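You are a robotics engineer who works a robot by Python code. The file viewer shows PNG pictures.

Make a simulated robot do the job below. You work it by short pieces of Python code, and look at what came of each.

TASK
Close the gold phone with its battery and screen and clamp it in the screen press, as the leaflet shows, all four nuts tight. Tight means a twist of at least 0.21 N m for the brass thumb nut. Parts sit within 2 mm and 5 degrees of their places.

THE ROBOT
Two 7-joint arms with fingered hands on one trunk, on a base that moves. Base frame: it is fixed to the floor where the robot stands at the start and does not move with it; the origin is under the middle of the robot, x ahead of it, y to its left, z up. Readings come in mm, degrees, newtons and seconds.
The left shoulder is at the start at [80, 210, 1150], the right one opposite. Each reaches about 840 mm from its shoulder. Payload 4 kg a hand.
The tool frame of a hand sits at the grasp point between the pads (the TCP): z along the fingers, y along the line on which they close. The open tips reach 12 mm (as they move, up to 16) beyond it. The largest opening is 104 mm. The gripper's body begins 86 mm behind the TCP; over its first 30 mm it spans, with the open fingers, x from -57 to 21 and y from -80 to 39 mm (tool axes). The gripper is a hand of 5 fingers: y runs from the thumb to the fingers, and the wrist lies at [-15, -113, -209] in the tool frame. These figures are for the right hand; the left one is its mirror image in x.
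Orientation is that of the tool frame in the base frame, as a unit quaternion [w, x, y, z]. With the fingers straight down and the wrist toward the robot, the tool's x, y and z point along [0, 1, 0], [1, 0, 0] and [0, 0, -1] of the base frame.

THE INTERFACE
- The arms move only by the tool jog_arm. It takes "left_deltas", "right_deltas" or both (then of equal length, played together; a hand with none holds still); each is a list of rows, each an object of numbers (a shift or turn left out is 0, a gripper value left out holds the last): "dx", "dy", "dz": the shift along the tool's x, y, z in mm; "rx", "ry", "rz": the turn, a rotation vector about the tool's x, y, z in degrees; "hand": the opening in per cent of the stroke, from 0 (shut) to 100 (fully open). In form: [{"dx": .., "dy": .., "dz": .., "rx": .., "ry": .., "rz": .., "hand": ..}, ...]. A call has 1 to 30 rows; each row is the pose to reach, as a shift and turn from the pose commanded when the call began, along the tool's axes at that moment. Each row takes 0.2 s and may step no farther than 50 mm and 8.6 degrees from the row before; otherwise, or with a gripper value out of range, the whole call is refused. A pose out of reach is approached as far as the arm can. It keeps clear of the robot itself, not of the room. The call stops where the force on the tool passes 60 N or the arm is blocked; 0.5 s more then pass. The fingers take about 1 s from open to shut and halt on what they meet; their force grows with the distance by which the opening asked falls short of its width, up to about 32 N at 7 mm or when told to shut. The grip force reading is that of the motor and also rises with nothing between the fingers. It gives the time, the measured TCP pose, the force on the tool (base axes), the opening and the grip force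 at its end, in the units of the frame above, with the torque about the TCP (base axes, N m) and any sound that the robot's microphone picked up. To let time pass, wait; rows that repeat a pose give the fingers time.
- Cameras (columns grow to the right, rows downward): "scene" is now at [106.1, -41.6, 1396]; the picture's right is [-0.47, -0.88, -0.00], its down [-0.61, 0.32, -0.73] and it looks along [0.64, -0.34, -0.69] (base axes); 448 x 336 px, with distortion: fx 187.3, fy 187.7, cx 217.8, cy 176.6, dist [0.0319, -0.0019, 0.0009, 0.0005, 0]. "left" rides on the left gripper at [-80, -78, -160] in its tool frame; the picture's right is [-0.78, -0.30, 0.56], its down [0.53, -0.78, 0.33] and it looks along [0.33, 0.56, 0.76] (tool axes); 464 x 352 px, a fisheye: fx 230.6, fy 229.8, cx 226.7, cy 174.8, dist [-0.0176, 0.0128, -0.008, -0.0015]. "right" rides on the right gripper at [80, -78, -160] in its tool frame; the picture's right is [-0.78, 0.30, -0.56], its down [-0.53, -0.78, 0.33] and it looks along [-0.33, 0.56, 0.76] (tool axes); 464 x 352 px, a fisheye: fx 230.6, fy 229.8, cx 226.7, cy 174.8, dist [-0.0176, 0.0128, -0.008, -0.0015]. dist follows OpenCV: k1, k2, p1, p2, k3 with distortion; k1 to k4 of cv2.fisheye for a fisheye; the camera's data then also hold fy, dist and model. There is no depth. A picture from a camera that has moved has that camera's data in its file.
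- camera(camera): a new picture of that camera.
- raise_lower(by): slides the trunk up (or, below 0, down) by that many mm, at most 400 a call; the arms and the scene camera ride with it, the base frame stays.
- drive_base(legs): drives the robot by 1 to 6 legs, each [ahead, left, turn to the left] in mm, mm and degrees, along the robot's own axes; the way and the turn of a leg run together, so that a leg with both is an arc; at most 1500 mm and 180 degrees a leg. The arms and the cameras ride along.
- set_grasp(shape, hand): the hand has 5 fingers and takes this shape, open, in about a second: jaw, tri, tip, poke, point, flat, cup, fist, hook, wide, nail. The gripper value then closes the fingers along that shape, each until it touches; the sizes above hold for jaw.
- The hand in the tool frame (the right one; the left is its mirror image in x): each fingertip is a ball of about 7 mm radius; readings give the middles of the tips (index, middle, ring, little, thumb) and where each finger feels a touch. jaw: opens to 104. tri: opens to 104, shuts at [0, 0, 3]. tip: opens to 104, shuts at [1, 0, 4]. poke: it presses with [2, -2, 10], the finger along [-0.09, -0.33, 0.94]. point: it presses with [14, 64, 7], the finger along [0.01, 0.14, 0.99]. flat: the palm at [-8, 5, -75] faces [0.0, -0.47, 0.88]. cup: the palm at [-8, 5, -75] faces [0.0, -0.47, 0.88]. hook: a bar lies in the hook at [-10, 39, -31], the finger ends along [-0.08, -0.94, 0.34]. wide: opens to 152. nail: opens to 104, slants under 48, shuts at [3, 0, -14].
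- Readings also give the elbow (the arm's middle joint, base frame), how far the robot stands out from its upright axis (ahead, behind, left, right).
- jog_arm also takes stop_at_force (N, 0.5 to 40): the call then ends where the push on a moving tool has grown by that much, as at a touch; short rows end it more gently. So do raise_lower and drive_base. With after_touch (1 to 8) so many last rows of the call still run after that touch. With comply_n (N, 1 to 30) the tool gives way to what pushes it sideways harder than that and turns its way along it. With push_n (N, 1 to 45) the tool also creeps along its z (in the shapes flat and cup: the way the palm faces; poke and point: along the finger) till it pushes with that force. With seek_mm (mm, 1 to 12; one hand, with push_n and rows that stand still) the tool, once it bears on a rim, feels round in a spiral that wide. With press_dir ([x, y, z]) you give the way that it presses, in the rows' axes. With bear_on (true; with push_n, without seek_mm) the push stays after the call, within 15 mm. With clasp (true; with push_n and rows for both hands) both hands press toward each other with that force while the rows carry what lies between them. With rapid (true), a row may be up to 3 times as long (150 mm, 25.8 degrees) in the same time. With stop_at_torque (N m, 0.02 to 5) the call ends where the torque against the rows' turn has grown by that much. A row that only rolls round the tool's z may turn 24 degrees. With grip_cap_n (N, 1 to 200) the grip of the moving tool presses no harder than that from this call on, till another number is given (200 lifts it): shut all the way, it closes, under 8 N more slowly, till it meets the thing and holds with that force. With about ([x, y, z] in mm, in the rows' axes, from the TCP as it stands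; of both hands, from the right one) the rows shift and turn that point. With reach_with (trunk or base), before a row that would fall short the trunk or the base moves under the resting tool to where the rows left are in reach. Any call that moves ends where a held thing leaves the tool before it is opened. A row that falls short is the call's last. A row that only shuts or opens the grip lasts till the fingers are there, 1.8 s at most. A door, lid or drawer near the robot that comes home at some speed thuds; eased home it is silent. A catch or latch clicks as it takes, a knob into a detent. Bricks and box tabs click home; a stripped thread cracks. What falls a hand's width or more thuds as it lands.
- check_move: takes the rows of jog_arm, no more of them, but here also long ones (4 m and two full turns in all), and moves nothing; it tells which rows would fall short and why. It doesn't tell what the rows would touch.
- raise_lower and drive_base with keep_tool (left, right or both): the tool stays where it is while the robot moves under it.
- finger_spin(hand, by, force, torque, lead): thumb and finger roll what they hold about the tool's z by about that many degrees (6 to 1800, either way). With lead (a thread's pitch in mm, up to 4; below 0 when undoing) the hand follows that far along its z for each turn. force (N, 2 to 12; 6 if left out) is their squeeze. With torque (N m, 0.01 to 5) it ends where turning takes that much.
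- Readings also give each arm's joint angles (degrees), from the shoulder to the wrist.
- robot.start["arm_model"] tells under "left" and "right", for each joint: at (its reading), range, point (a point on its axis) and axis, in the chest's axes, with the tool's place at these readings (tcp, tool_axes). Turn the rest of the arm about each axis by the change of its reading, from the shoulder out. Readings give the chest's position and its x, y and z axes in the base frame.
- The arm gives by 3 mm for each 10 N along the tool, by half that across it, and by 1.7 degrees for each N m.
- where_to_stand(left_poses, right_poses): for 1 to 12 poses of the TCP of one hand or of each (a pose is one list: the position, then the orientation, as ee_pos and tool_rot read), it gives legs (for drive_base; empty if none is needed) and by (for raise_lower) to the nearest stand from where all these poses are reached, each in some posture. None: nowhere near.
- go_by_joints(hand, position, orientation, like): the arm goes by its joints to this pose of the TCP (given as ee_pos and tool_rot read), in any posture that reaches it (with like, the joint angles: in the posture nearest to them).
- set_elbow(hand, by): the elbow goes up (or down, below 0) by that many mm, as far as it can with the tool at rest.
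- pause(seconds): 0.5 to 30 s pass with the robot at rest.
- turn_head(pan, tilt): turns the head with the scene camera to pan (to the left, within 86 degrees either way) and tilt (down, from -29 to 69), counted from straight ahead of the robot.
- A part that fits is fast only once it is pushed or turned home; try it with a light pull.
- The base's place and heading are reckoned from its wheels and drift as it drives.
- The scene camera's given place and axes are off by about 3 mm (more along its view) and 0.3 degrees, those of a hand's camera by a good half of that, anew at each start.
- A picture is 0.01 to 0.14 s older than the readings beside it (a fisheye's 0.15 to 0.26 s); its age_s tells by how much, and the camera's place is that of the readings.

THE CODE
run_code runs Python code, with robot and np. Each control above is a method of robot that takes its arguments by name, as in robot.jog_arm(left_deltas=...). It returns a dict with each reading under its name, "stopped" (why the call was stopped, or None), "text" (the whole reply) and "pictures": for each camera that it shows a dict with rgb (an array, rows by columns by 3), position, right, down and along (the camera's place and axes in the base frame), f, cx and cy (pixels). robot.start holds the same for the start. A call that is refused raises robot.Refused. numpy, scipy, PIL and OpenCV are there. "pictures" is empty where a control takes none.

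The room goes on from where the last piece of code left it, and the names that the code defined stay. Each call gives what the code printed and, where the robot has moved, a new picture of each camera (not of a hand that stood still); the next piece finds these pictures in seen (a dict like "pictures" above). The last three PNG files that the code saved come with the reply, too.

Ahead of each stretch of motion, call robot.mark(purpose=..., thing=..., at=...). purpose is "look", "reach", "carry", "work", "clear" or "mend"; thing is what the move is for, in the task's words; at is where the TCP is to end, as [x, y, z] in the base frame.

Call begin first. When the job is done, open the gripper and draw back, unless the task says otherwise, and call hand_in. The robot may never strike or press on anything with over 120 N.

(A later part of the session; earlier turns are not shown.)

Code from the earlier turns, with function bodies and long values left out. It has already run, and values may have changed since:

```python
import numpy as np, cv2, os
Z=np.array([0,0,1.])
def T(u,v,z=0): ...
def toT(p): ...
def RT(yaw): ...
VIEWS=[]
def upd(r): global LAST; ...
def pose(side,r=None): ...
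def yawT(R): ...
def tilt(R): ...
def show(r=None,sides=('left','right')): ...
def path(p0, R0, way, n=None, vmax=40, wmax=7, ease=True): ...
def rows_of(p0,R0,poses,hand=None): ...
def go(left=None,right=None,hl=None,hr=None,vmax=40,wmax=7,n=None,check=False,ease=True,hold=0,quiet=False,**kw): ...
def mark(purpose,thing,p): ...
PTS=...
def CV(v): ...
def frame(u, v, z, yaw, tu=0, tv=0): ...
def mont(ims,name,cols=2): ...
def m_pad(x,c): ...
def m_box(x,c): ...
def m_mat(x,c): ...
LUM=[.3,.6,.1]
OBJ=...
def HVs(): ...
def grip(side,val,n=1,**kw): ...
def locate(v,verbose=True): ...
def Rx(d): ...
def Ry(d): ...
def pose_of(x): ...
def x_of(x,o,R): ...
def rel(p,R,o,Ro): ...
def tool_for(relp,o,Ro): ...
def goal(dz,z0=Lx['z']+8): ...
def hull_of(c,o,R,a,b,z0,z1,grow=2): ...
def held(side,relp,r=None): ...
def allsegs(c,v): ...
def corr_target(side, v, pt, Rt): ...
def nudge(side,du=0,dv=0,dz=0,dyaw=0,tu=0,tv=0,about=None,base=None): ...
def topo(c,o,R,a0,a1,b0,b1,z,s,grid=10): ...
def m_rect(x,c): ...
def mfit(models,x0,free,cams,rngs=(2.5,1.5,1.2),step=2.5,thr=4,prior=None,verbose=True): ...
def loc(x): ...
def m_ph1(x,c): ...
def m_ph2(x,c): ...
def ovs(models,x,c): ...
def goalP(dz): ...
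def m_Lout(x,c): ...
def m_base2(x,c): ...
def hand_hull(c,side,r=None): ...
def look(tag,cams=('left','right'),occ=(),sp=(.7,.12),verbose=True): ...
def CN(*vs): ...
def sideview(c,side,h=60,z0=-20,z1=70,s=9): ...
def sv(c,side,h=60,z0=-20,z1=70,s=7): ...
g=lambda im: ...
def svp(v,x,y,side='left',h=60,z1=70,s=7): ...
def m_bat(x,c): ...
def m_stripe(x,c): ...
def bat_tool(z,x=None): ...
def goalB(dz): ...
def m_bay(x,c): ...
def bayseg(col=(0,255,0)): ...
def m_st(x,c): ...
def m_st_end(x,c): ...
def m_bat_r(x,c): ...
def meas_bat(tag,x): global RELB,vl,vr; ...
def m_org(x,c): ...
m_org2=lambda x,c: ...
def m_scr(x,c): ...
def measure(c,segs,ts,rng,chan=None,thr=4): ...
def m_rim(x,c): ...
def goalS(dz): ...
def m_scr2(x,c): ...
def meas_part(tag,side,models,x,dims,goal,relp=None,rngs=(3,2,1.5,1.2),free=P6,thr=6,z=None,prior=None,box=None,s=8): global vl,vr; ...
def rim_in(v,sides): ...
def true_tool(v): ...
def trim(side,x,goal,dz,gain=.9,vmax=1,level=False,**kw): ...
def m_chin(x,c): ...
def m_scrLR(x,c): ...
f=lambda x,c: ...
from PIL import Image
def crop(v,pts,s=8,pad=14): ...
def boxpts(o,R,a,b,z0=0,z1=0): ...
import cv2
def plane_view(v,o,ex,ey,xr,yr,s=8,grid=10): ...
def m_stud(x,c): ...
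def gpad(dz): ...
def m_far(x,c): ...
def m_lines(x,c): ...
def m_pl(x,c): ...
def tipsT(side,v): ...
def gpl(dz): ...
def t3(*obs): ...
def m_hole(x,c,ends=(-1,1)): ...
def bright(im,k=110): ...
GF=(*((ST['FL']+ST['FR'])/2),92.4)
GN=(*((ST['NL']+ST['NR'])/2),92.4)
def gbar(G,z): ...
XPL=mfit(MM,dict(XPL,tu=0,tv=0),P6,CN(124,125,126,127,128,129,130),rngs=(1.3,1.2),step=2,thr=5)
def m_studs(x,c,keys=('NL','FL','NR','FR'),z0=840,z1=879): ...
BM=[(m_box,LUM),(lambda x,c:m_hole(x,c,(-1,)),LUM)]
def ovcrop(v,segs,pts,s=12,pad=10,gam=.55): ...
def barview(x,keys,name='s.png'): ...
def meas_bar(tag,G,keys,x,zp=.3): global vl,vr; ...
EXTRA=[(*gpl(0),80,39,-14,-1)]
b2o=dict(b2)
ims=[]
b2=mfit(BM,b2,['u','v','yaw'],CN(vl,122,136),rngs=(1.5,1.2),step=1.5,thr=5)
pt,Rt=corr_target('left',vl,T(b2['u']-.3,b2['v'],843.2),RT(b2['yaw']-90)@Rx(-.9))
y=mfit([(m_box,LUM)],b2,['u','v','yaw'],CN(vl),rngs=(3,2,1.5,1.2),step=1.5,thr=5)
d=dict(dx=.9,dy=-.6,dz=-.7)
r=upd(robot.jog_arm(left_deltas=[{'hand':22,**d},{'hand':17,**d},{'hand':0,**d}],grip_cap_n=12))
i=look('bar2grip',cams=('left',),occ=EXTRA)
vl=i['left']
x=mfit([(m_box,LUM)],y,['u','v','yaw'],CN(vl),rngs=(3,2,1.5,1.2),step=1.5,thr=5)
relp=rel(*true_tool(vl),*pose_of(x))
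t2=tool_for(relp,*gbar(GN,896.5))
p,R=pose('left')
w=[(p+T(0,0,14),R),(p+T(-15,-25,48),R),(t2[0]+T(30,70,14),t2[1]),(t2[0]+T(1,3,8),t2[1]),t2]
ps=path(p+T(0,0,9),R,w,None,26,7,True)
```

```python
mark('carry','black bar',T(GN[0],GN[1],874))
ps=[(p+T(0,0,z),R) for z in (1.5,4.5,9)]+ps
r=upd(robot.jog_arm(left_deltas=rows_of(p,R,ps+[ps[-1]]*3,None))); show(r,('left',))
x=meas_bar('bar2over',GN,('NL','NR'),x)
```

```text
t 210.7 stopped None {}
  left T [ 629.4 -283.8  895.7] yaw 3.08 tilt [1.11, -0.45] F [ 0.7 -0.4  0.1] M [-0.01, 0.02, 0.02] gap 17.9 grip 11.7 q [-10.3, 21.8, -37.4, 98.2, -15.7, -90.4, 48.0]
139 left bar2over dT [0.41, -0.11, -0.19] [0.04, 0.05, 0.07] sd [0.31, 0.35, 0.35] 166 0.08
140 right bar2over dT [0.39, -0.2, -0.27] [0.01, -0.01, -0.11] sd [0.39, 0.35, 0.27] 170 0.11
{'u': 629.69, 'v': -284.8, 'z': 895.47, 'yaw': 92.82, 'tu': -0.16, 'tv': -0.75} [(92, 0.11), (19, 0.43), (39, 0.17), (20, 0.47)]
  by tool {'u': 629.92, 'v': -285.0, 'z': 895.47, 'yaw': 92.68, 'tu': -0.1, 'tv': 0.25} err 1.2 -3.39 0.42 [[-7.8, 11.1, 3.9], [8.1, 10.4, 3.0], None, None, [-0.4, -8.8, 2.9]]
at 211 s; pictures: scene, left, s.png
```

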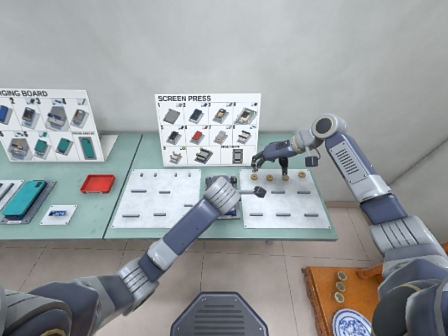

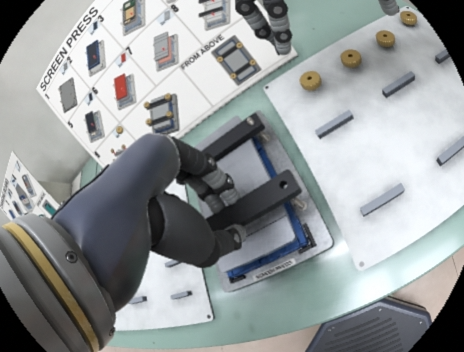

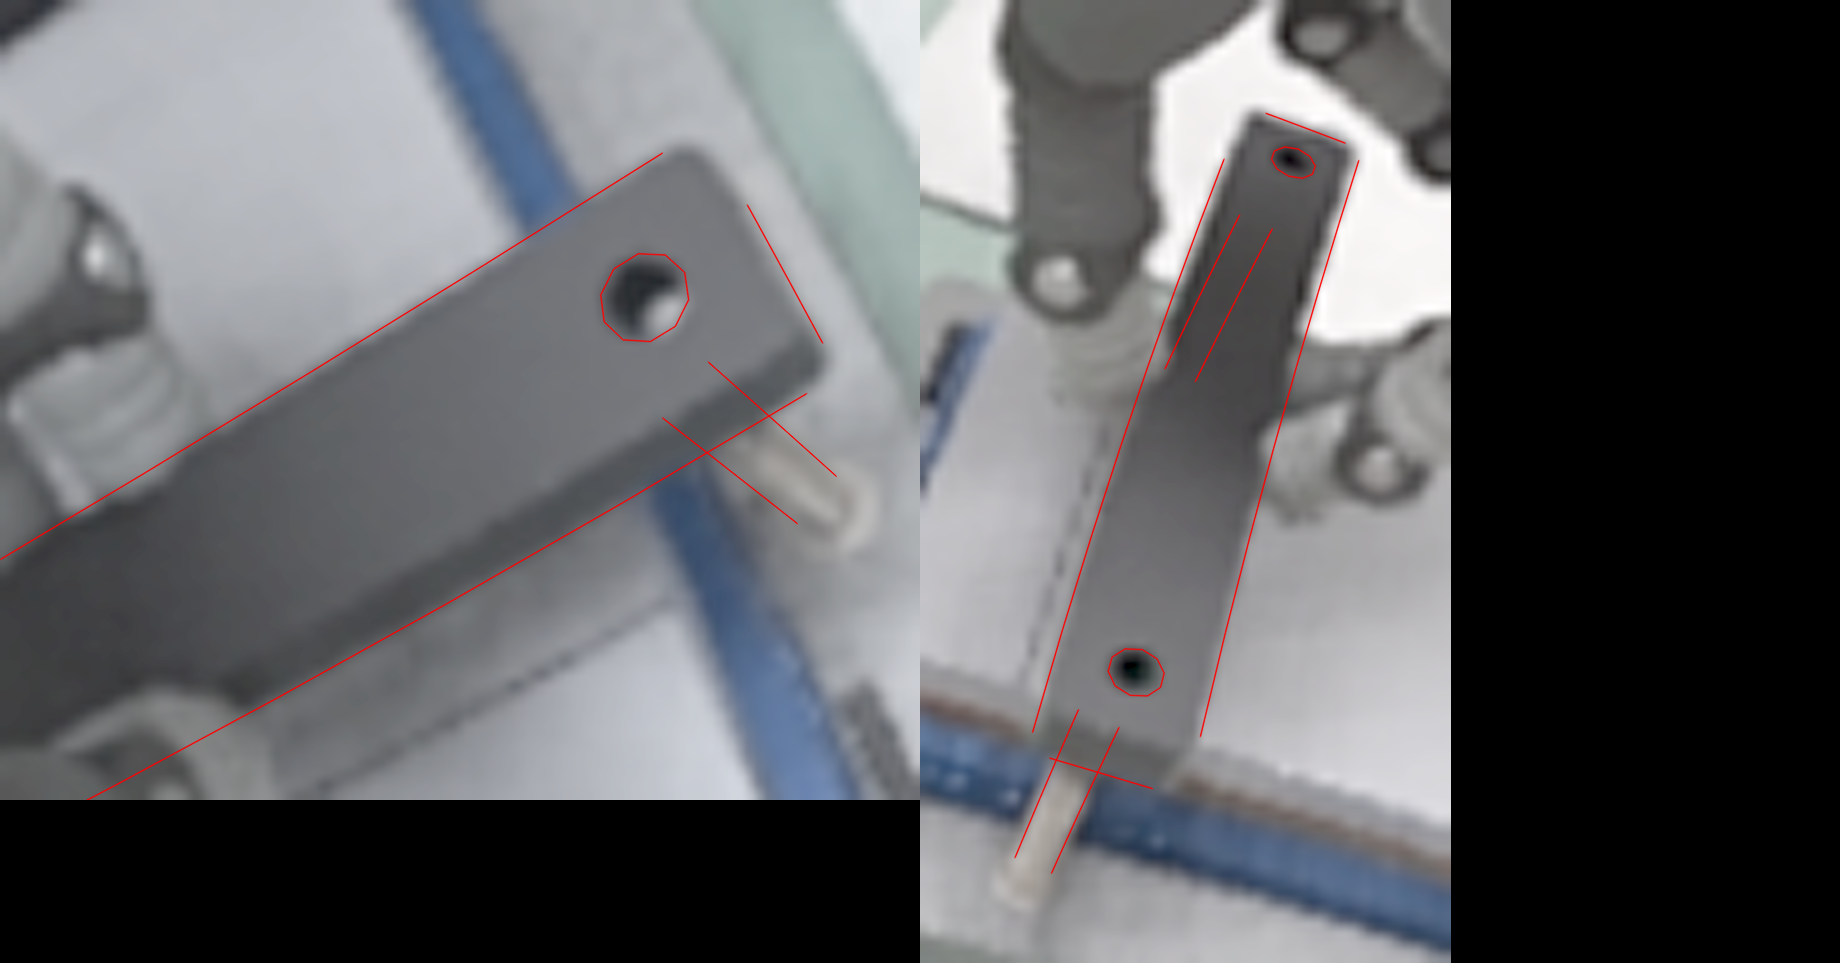

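```python
relp=rel(*true_tool(vl),*pose_of(x))
r=trim('left',x,GN,-3,gain=.85,vmax=1.8,level=True)
x=meas_bar('bar2over2',GN,('NL','NR'),x)
```

```text
t 212.4 stopped None {}
  left T [ 628.5 -280.7  892.2] yaw 2.68 tilt [0.52, -0.27] F [0.2 0.1 0.2] M [0.06, -0.01, 0.01] gap 17.9 grip 11.6 q [-9.6, 21.3, -37.2, 98.4, -15.1, -90.0, 46.8]
141 left bar2over2 dT [-0.08, -0.3, 1.1] [-0.04, -0.02, 0.04] sd [0.3, 0.33, 0.35] 177 0.09
142 right bar2over2 dT [0.41, -0.19, -0.18] [0.01, 0.0, -0.11] sd [0.39, 0.35, 0.27] 173 0.1
{'u': 629.02, 'v': -280.12, 'z': 892.49, 'yaw': 92.26, 'tu': 0.26, 'tv': -0.81} [(94, 0.11), (16, 0.57), (38, 0.2), (20, 0.49)]
  by tool {'u': 628.96, 'v': -280.25, 'z': 892.53, 'yaw': 92.32, 'tu': 0.34, 'tv': -0.79} err 0.53 1.29 -0.14 [[-7.8, 11.0, 3.8], [9.9, 10.9, 2.9], None, None, [0.5, -9.0, 3.3]]
at 212 s; pictures: scene, left, s.png
```

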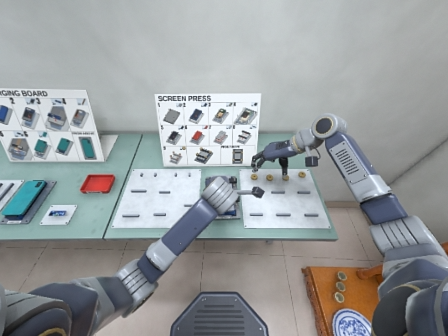

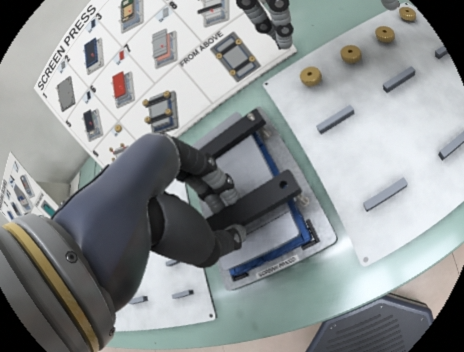

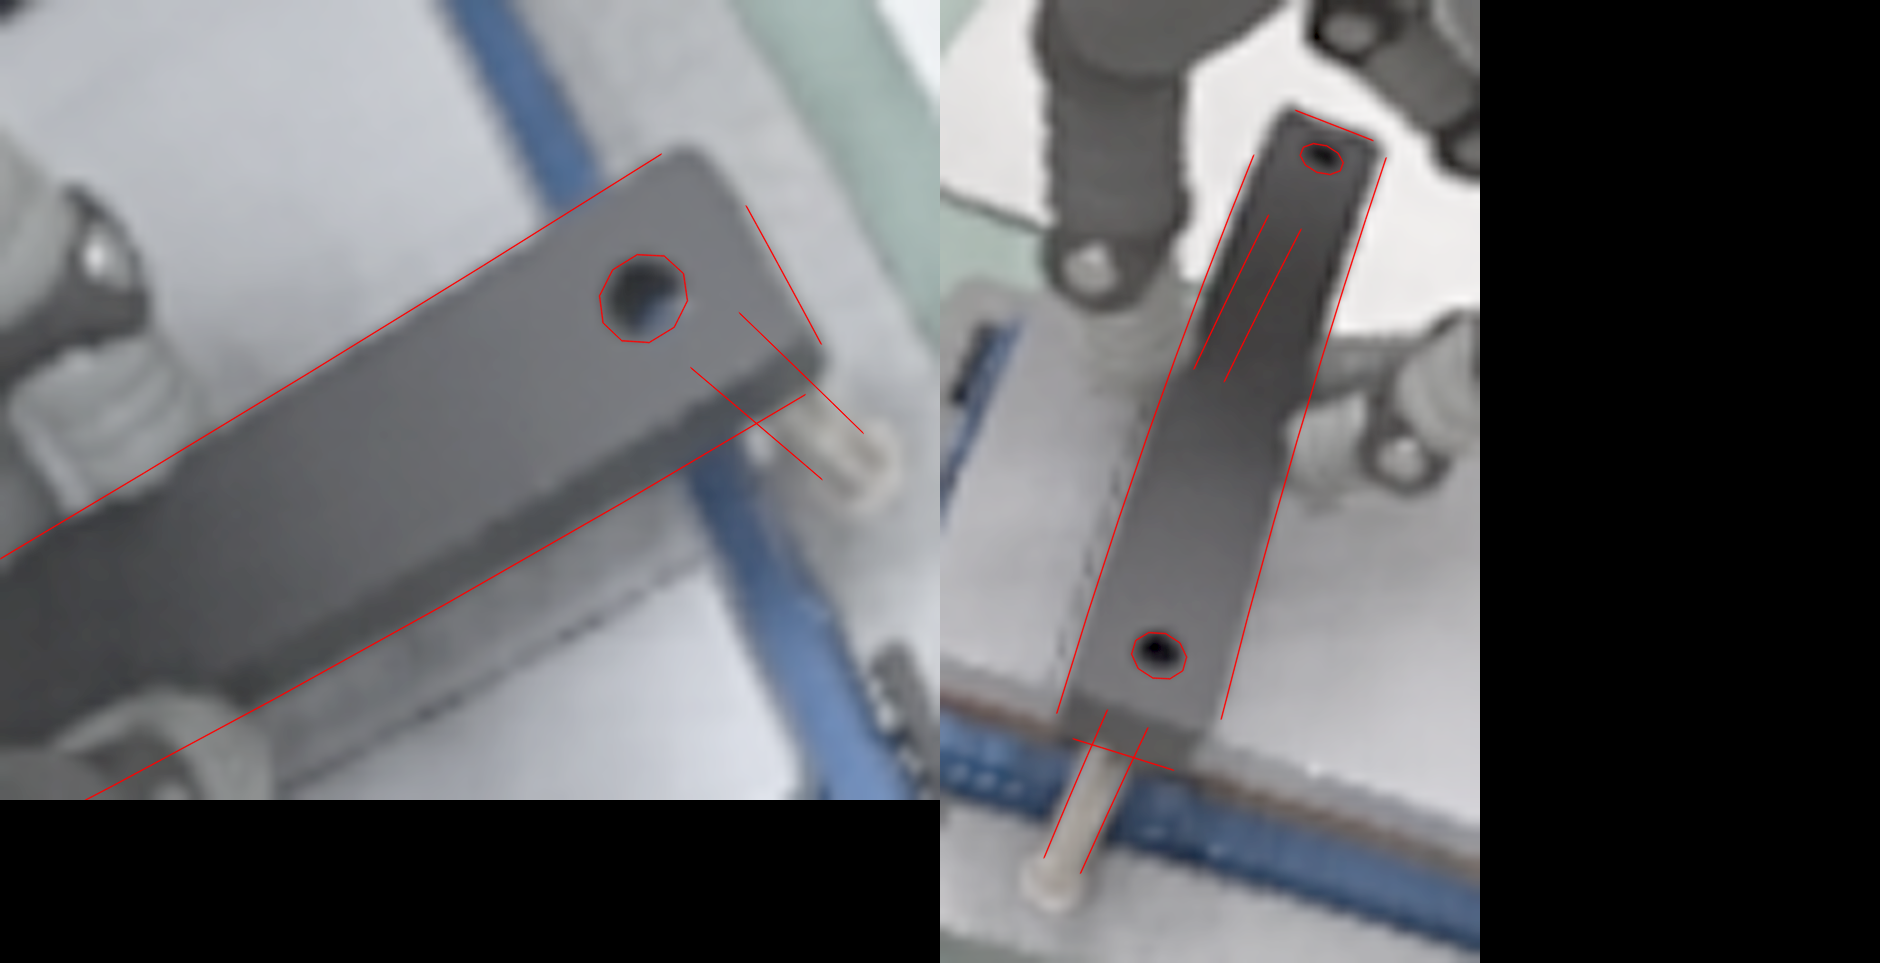

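```python
relp=rel(*true_tool(vl),*pose_of(x)); ab=pose_of(x)[0]
w=[nudge('left',-.35,-.85,-1,.1,tv=.5,about=ab),nudge('left',-.35,-.85,-17,.1,tv=.5,about=ab)]
r=go(left=w,vmax=2.2,hold=2,stop_at_force=4)
x=meas_bar('bar2on',GN,('NL','NR'),x)
```

```text
t 215.0 stopped None {}
  left T [ 627.4 -281.2  876.9] yaw 2.52 tilt [-0.22, -0.27] F [ 0.1 -0.8 -0.9] M [0.02, -0.02, -0.03] gap 17.9 grip 12.0 q [-9.5, 20.0, -37.2, 96.5, -15.5, -87.5, 47.4]
143 left bar2on dT [0.55, -1.12, 0.05] [-0.12, 0.03, 0.03] sd [0.27, 0.28, 0.34] 177 0.07
144 right bar2on dT [0.37, -0.15, -0.23] [0.01, -0.01, -0.11] sd [0.4, 0.34, 0.27] 167 0.11
{'u': 628.71, 'v': -280.87, 'z': 876.43, 'yaw': 92.18, 'tu': 0.88, 'tv': -0.58} [(90, 0.18), (14, 0.21), (36, 0.67), (19, 0.35)]
  by tool {'u': 628.55, 'v': -280.96, 'z': 876.41, 'yaw': 92.26, 'tu': 0.81, 'tv': -0.9} err 0.22 0.54 -0.22 [[-8.4, 11.5, 3.7], [9.5, 11.6, 2.8], None, None, [0.1, -8.8, 3.8]]
at 215 s; pictures: scene, left, s.png
```

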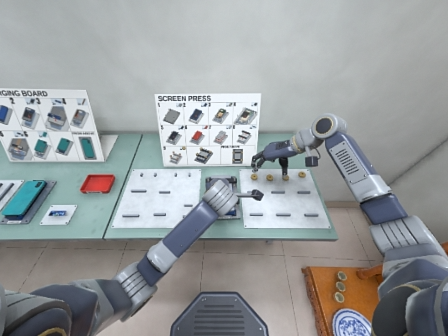

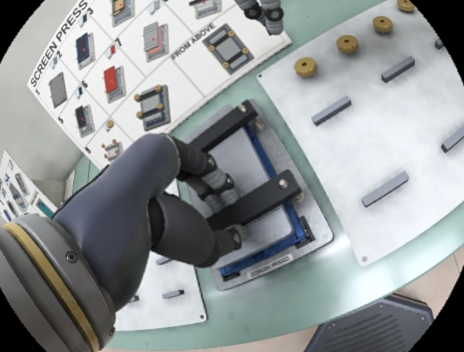

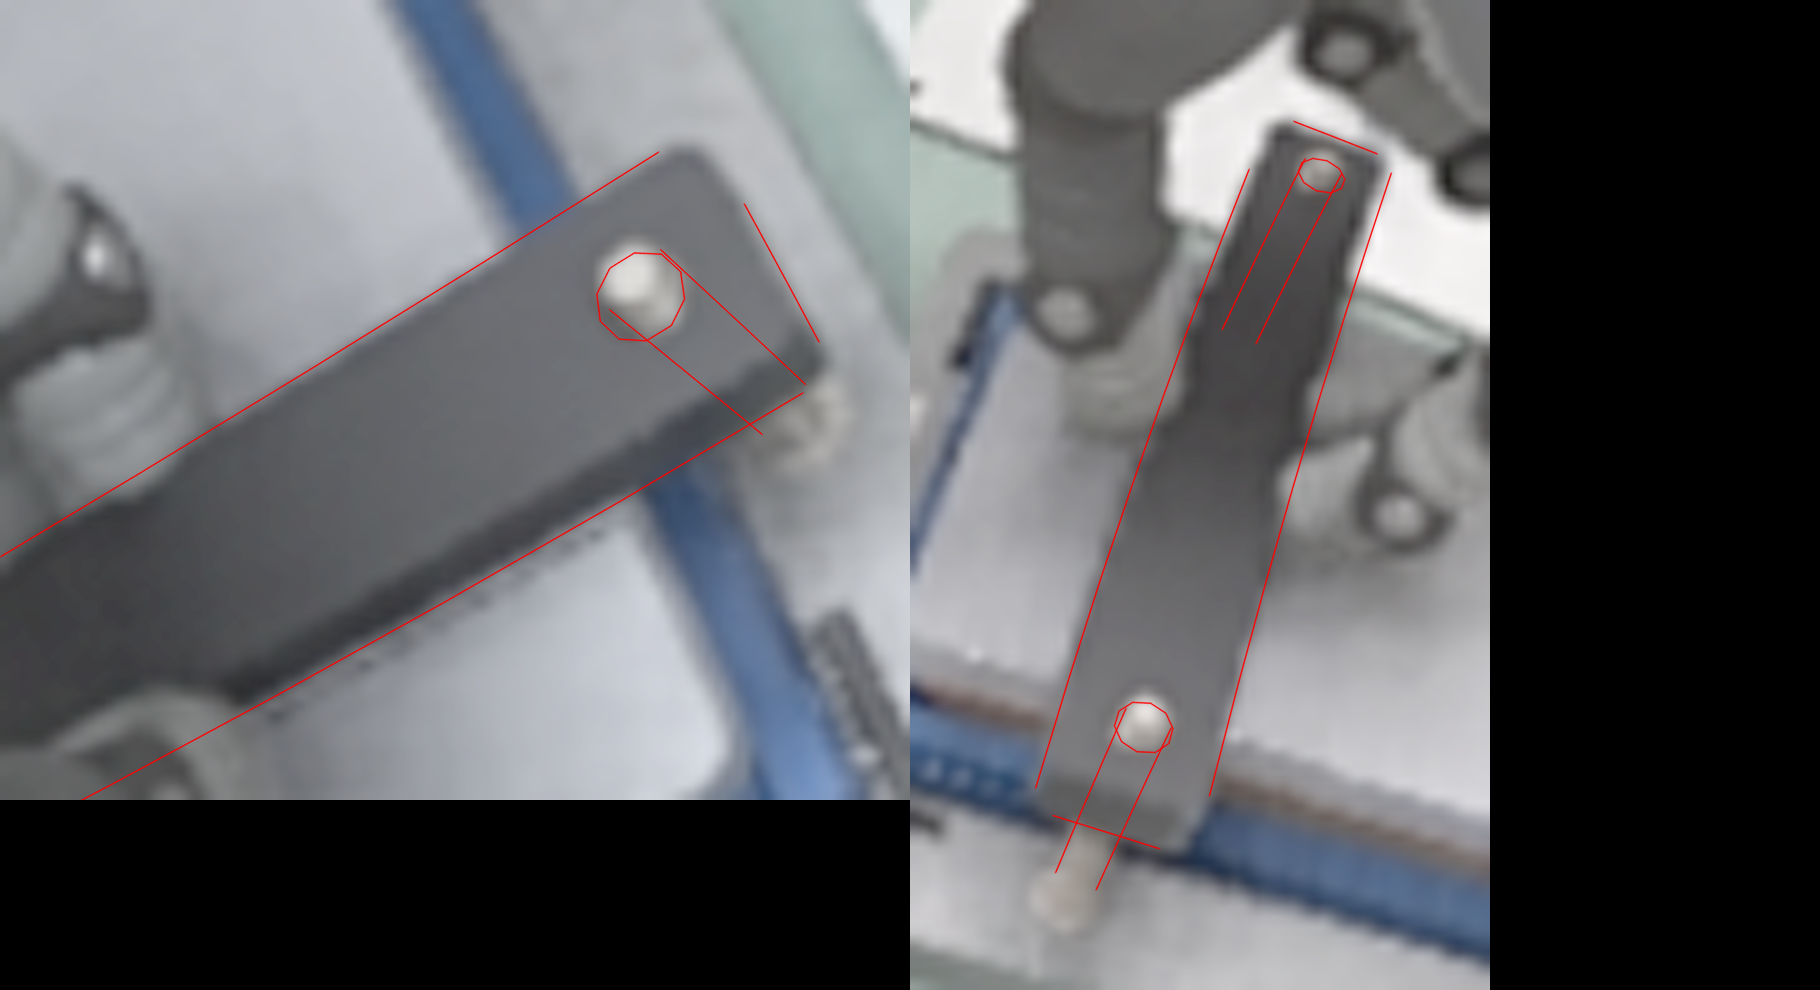

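```python
p,R=pose('left')
mark('clear','black bar',T(685,-80,882))
r=upd(robot.jog_arm(left_deltas=[{'dz':1.2},{'hand':22,'dz':1.6},{'hand':27,'dz':1.2},{'hand':30,'dz':-3}])); show(r,('left',))
p,R=pose('left')
w=[(p+T(0,2,24),R),(p+T(12,50,36),RT(-10)),(T(672,-125,903),RT(-43)),(T(685,-80,882),RT(-55))]
print(go(left=w,vmax=30,check=True))
ps=path(p,R,w,None,30,7,True); print(len(ps)); print([(np.round(toT(a[0])).tolist(),round(yawT(a[1]))) for a in ps])
r=go(left=w,vmax=30,hold=2)
EXTRA.append((*gbar(GN,873),66,13,-11,8))
i=look('barsdone',occ=EXTRA); vl,vr=i['left'],i['right']
Image.fromarray(CV(vl)['rgb']).resize((1392,1056),Image.LANCZOS).save('a.png')
Image.fromarray(CV(vr)['rgb']).resize((1392,1056),Image.LANCZOS).save('b.png')
```

```text
t 216.9 stopped None {}
  left T [ 627.8 -281.1  877.5] yaw 2.52 tilt [-0.22, -0.27] F [-0.3 -0.5  0.2] M [0.01, 0.05, 0.0] gap 32.9 grip 0.1 q [-9.6, 20.2, -37.1, 96.7, -15.4, -87.9, 47.3]
every row is in reach
left fingertips at the last pose, as now bent (base frame): [[663.0, -218.0, 880.0], [679.0, -211.0, 880.0], [680.0, -178.0, 942.0], [691.0, -172.0, 949.0], [650.0, -171.0, 881.0]]
12
[([628.0, -280.0, 887.0], 3), ([629.0, -273.0, 903.0], 1), ([635.0, -249.0, 909.0], -5), ([641.0, -226.0, 913.0], -11), ([647.0, -206.0, 911.0], -18), ([653.0, -186.0, 909.0], -24), ([659.0, -166.0, 907.0], -30), ([666.0, -146.0, 905.0], -36), ([672.0, -126.0, 903.0], -43), ([678.0, -103.0, 893.0], -49), ([683.0, -87.0, 885.0], -53), ([685.0, -80.0, 882.0], -55)]
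t 220.0 stopped None {}
  left T [684.5 -79.8 884. ] yaw -54.70 tilt [0.55, -0.14] F [-0.3 -1.7  0.2] M [-0.01, 0.03, 0.01] gap 32.2 grip 0.1 q [29.1, 27.5, -23.9, 86.1, 42.5, -89.0, -52.8]
145 left barsdone dT [0.15, -0.13, -0.01] [0.03, 0.02, -0.08] sd [0.29, 0.23, 0.24] 208 0.09
146 right barsdone dT [0.85, -0.35, -0.44] [-0.07, -0.03, -0.13] sd [0.37, 0.29, 0.27] 200 0.11
at 220 s; pictures: scene, left, a.png, b.png
```

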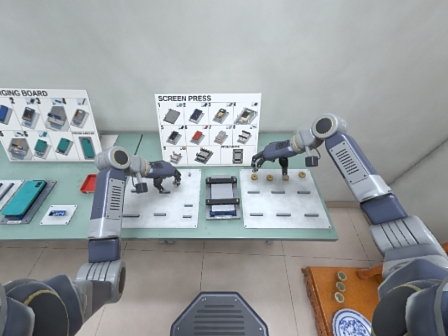

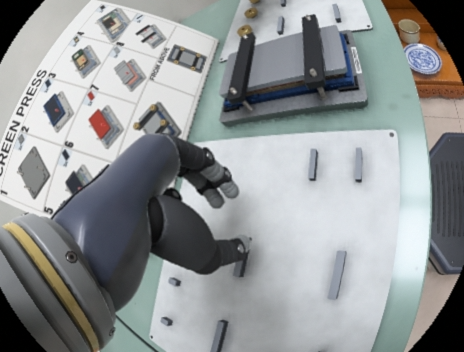

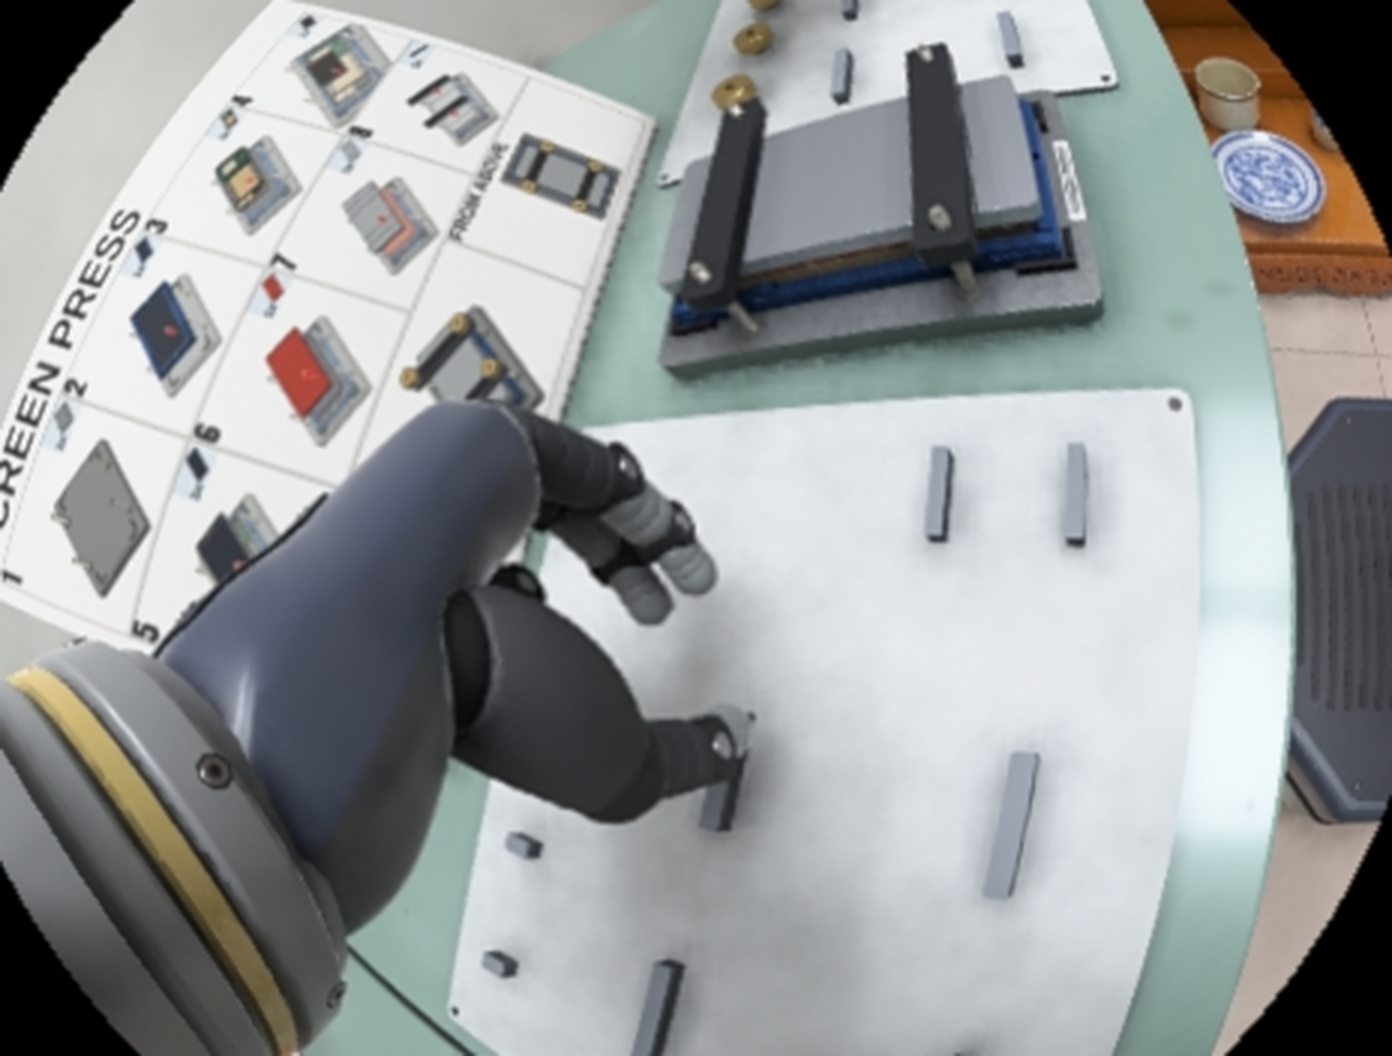

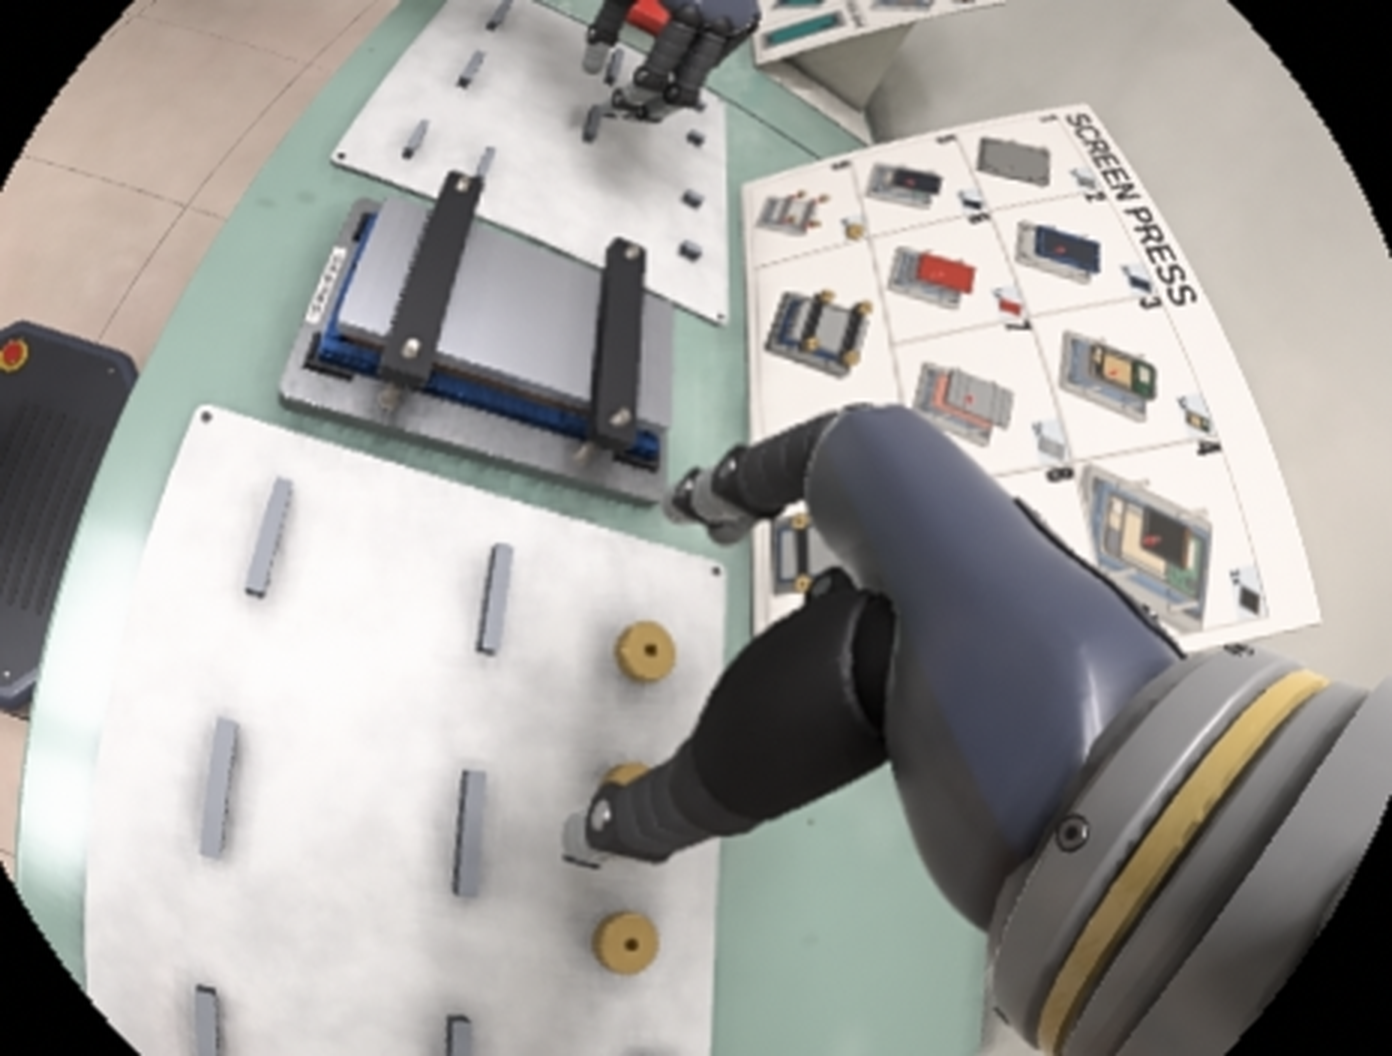

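```python
xp=mfit([(m_pad,LUM)],dict(XPL),['u','v','z','yaw'],CN(vl,vr),rngs=(1.3,1.2),step=2,thr=6)
for G in (GF,GN):
    xb=dict(x); xb.update(u=G[0],v=G[1],z=873,yaw=92.4,tu=0,tv=0)
    xb=mfit([(m_box,LUM)],xb,['u','v','z','yaw','tu'],CN(vl,vr),rngs=(2,1.5,1.2),step=1.5,thr=6)
NUT={k:toT(PTS[k]) for k in('n1','n2','n3','n4')}; print(NUT)
ims=[]
for v,k in ((102,'n4'),(103,'n4'),(114,'n3'),(113,'n3'),(146,'n1'),(143,'n1'),(133,'n1'),(133,'n2'),(133,'n3'),(96,'n1')):
    ims.append(cv2.resize(ovcrop(v,[],[PTS[k]-Z*5],s=12,pad=20,gam=.8),(396,396)))
Image.fromarray(np.concatenate([np.concatenate(ims[:5],1),np.concatenate(ims[5:],1)],0)).save('s.png')
```

```text
{'u': 676.73, 'v': -279.06, 'z': 863.57, 'yaw': 2.41, 'tu': -0.32, 'tv': -0.1} [(119, 0.18), (91, 0.15)]
{'u': 723.78, 'v': -275.63, 'z': 873.28, 'yaw': 92.13, 'tu': -3.14, 'tv': 0.0} [(88, 0.1), (83, 0.18)]
{'u': 628.81, 'v': -279.72, 'z': 873.82, 'yaw': 92.13, 'tu': 4.13, 'tv': 0.0} [(89, 0.18), (88, 0.16)]
{'n1': array([ 770.4, -419.1,  839.4]), 'n2': array([ 767. , -485.3,  839.7]), 'n3': array([ 768.1, -553. ,  839. ]), 'n4': array([ 783.4, -626.1,  840. ])}
at 220 s; pictures: s.png
```

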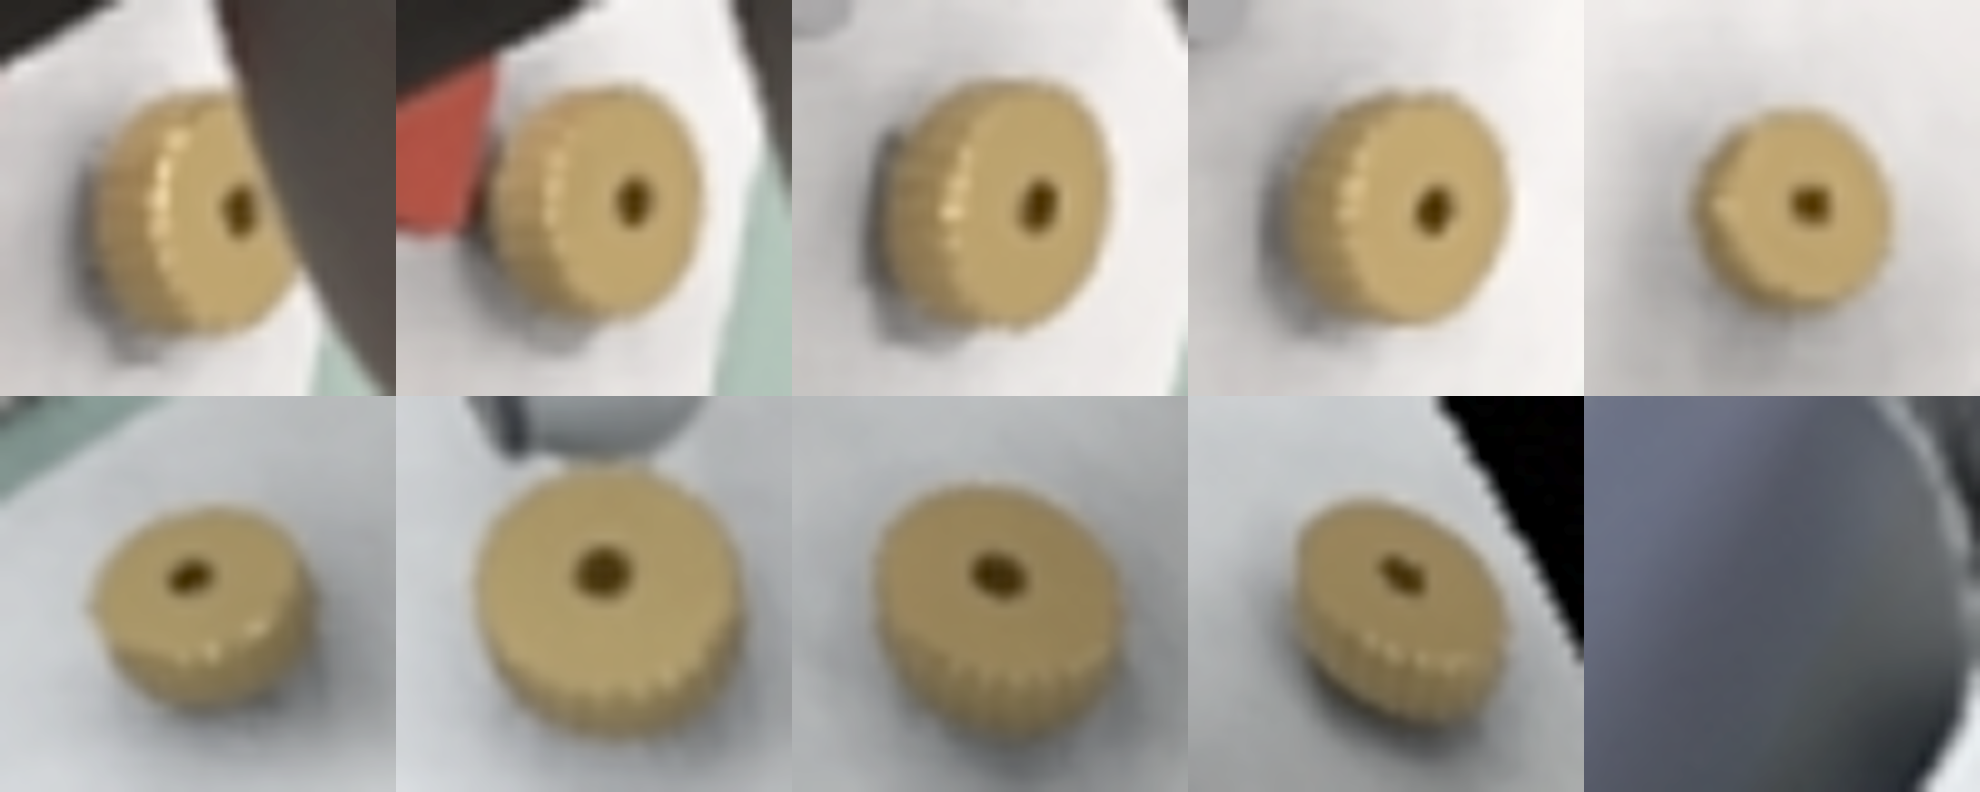

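```python
YEL=[.6,.4,-1]
def nut_axes(x):
    return frame(x['u'],x['v'],x['z'],0,x.get('tu',0),x.get('tv',0))
def m_nut(x,c,n=24):
    o,R=nut_axes(x); e=R.T@(c['position']-o); a0=np.arctan2(e[1],e[0]); out=[]
    for k in range(n):
        t0,t1=a0+2*np.pi*k/n,a0+2*np.pi*(k+1)/n; tm=2*np.pi*(k+.5)/n
        if abs(np.cos(tm))<.2: continue
        z=-x['h'] if np.cos(tm)>0 else 0; rr=x['R']/np.cos(np.pi/n)**.67
        out.append(tuple(o+R@np.array([rr*np.cos(t),rr*np.sin(t),z]) for t in(t0,t1)))
    return out
def m_bore(x,c,n=8):
    o,R=nut_axes(x); P=[o+R@np.array([x['rb']*np.cos(t),x['rb']*np.sin(t),0]) for t in np.linspace(0,2*np.pi,n+1)]
    return list(zip(P[:-1],P[1:]))
NM=[(m_nut,YEL),(m_bore,LUM)]
VS={'n1':(146,143,141,139,133,131,129,125,99,97,92),'n2':(143,141,139,133,131,129,98,96,94),'n3':(113,114,146,143,133,131,99,97,96),'n4':(101,103,143,141,139,96,94)}
NX={}
for k in NUT:
    n0=dict(u=NUT[k][0],v=NUT[k][1],z=839.3,R=13,h=12,rb=2.7)
    NX[k]=mfit(NM,n0,['u','v','z','R','h','rb'],CN(*VS[k]),rngs=(3,2,1.5),step=1.5,thr=5)
ims=[cv2.resize(ovcrop(v,m_nut(NX[k],CV(v))+m_bore(NX[k],0),[PTS[k]-Z*5],s=12,pad=20,gam=.8),(396,396)) for v,k in ((103,'n4'),(114,'n3'),(146,'n1'),(143,'n1'),(133,'n2'))]
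Image.fromarray(np.concatenate(ims,1)).save('s.png')
segs=lambda c:sum([m_box(dict(x,u=G[0],v=G[1],z=873.2,yaw=92.4,tu=0,tv=0),c) for G in(GF,GN)],[])+m_studs(0,c,z0=873,z1=880)
mont([ovcrop(v,segs(CV(v)),boxpts(*gpl(10),70,66),7) for v in (vl,vr)],'s2.png')
```

```text
{'u': 770.15, 'v': -419.25, 'z': 839.73, 'R': 12.99, 'h': 9.76, 'rb': 2.95} [(40, 0.14), (16, 0.08), (40, 0.03), (16, 0.14), (40, 0.05), (16, 0.04), (40, 0.07), (16, 0.09), (33, 0.23), (16, 0.08), (26, 0.27), (16, 0.1), (23, 0.18), (9, 0.13), (40, 0.11), (16, 0.17), (21, 0.19), (6, 0.07), (20, 0.11), (5, 0.03), 0, 0]
{'u': 766.66, 'v': -484.94, 'z': 839.87, 'R': 12.89, 'h': 9.71, 'rb': 3.01} [(40, 0.06), (16, 0.13), (40, 0.08), (16, 0.05), (40, 0.1), (16, 0.17), (19, 0.12), 0, (14, 0.17), 0, (10, 0.35), 0, (40, 0.21), (8, 0.42), (31, 0.19), (16, 0.21), (31, 0.15), (16, 0.2)]
{'u': 768.12, 'v': -553.09, 'z': 839.29, 'R': 12.93, 'h': 9.83, 'rb': 2.91} [(40, 0.08), (16, 0.09), (40, 0.13), (16, 0.32), (40, 0.11), (16, 0.11), (40, 0.16), (16, 0.07), 0, 0, 0, 0, (40, 0.11), (16, 0.12), (40, 0.13), (16, 0.16), (40, 0.19), (8, 0.55)]
{'u': 783.5, 'v': -626.08, 'z': 839.52, 'R': 12.87, 'h': 10.0, 'rb': 3.01} [(40, 0.13), (16, 0.14), (40, 0.18), (16, 0.12), 0, 0, (6, 0.08), 0, (9, 0.13), 0, (40, 0.18), (11, 0.52), (40, 0.25), (12, 0.58)]
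at 220 s; pictures: s.png, s2.png
```

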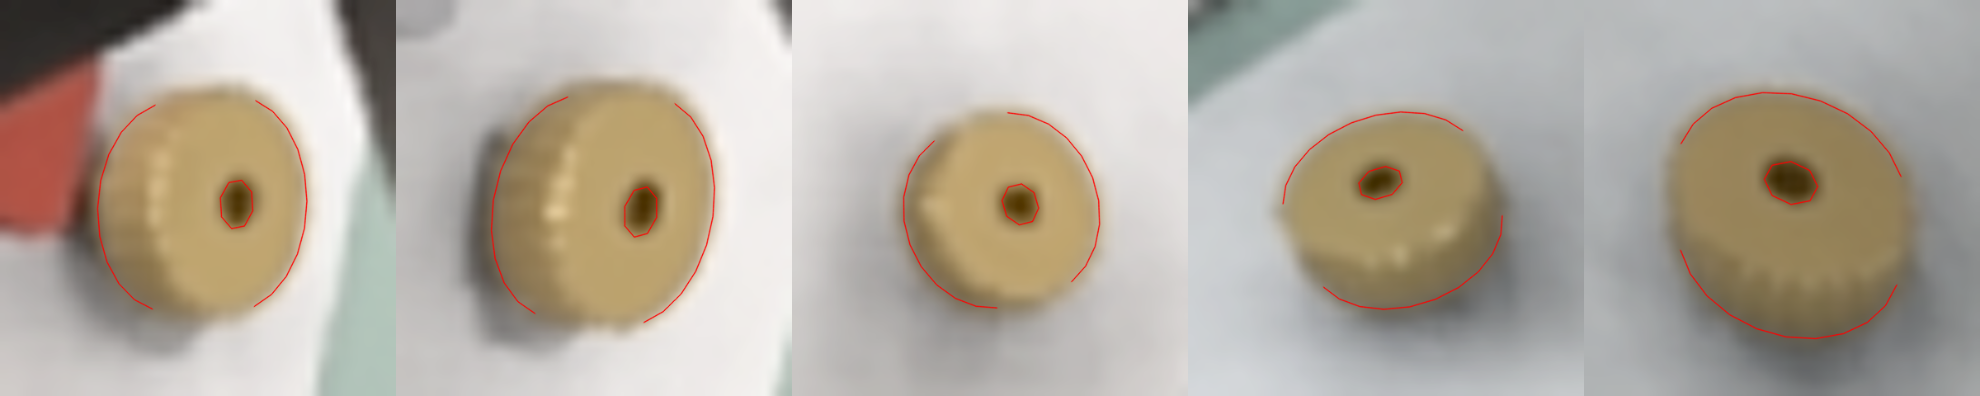

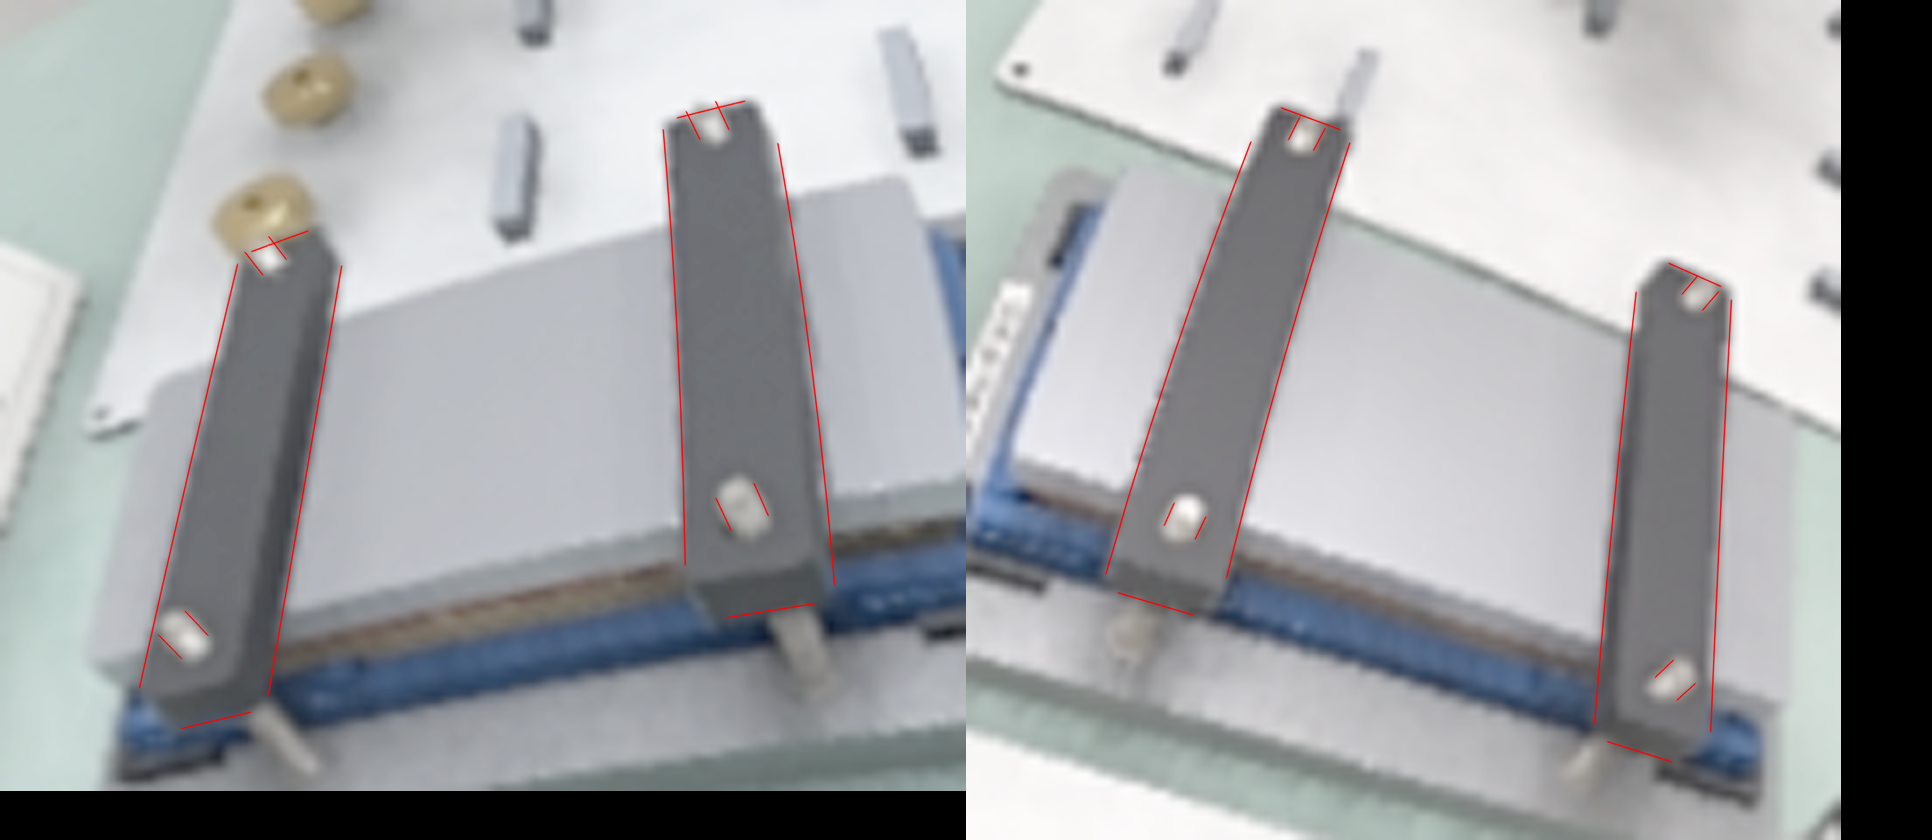

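```python
for k in NX: NX[k].update(z=839.6,R=12.95,h=9.85,rb=2.95,tu=0,tv=0)
n=NX['n1']
mark('reach','brass thumb nut',T(n['u'],n['v'],839))
r=upd(robot.set_grasp(shape='tip',hand='right')); show(r,('right',)); print(r['right_fingertips'])
p,R=pose('right')
YN=30
w=[(T(n['u']-8,n['v']-5,885),RT(YN+6)),(T(n['u'],n['v'],864),RT(YN))]
print(go(right=w,check=True))
ps=path(p,R,w,None,22,6.5,True); print(len(ps))
rows=rows_of(p,R,ps+[ps[-1]]*2,None)
for k,row in enumerate(rows): row['hand']=float(np.interp(k,[-1,5],[100,37]))
r=upd(robot.jog_arm(right_deltas=rows)); show(r,('right',)); print(r['right_fingertips'])
i=look('n1hover',occ=EXTRA); vl,vr=i['left'],i['right']
print(tipsT('right',vr))
y=mfit(NM,n,['u','v'],CN(vr),rngs=(3,2,1.5),step=1.5,thr=5)
Image.fromarray(CV(vr)['rgb']).resize((1392,1056),Image.LANCZOS).save('b.png')
```

```text
t 220.9 stopped None {}
  right T [ 714.  -451.   940.8] yaw 72.11 tilt [-0.33, 0.14] F [0.7 0.8 0.2] M [0.02, -0.03, 0.02] gap 102.6 grip 0.1 q [43.3, 56.1, -60.5, 73.6, 78.5, -82.1, -54.4]
[[-0.5, 56.6, 3.6], [-8.4, -4.6, -44.6], [-25.3, -6.6, -56.0], [-35.9, -7.6, -61.8], [0.2, -58.5, 2.0]]
every row is in reach
right fingertips at the last pose, as now bent (base frame): [[743.0, -523.0, 860.0], [689.0, -553.0, 908.0], [691.0, -569.0, 919.0], [694.0, -580.0, 925.0], [634.0, -564.0, 860.0]]
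9
t 223.6 stopped None {}
  right T [ 770.6 -420.1  862.2] yaw 30.17 tilt [0.26, 0.01] F [0.3 0.5 0.4] M [-0.02, 0.01, 0.0] gap 36.4 grip 0.0 q [37.7, 46.4, -65.5, 73.6, 45.8, -58.3, -7.5]
[[-0.1, 26.4, 3.4], [-9.3, -4.1, -47.3], [-24.5, -6.9, -55.9], [-37.2, -8.2, -61.4], [0.6, -26.4, 3.3]]
147 left n1hover dT [0.15, -0.41, -0.01] [0.04, 0.02, -0.07] sd [0.3, 0.25, 0.25] 205 0.1
148 right n1hover dT [0.77, 0.94, 0.05] [-0.05, -0.08, -0.06] sd [0.43, 0.23, 0.27] 128 0.08
(array([ 770.3, -419.9,  863.2]), [array([ 793.2, -406.8,  859.9]), array([ 771.2, -429.9,  910.6]), array([ 747.2, -432.7,  859.8])], None)
{'u': 770.19, 'v': -419.44, 'z': 839.6, 'tu': 0.0, 'tv': 0.0} [(40, 0.39), (16, 0.16)]
at 224 s; pictures: scene, right, b.png
```

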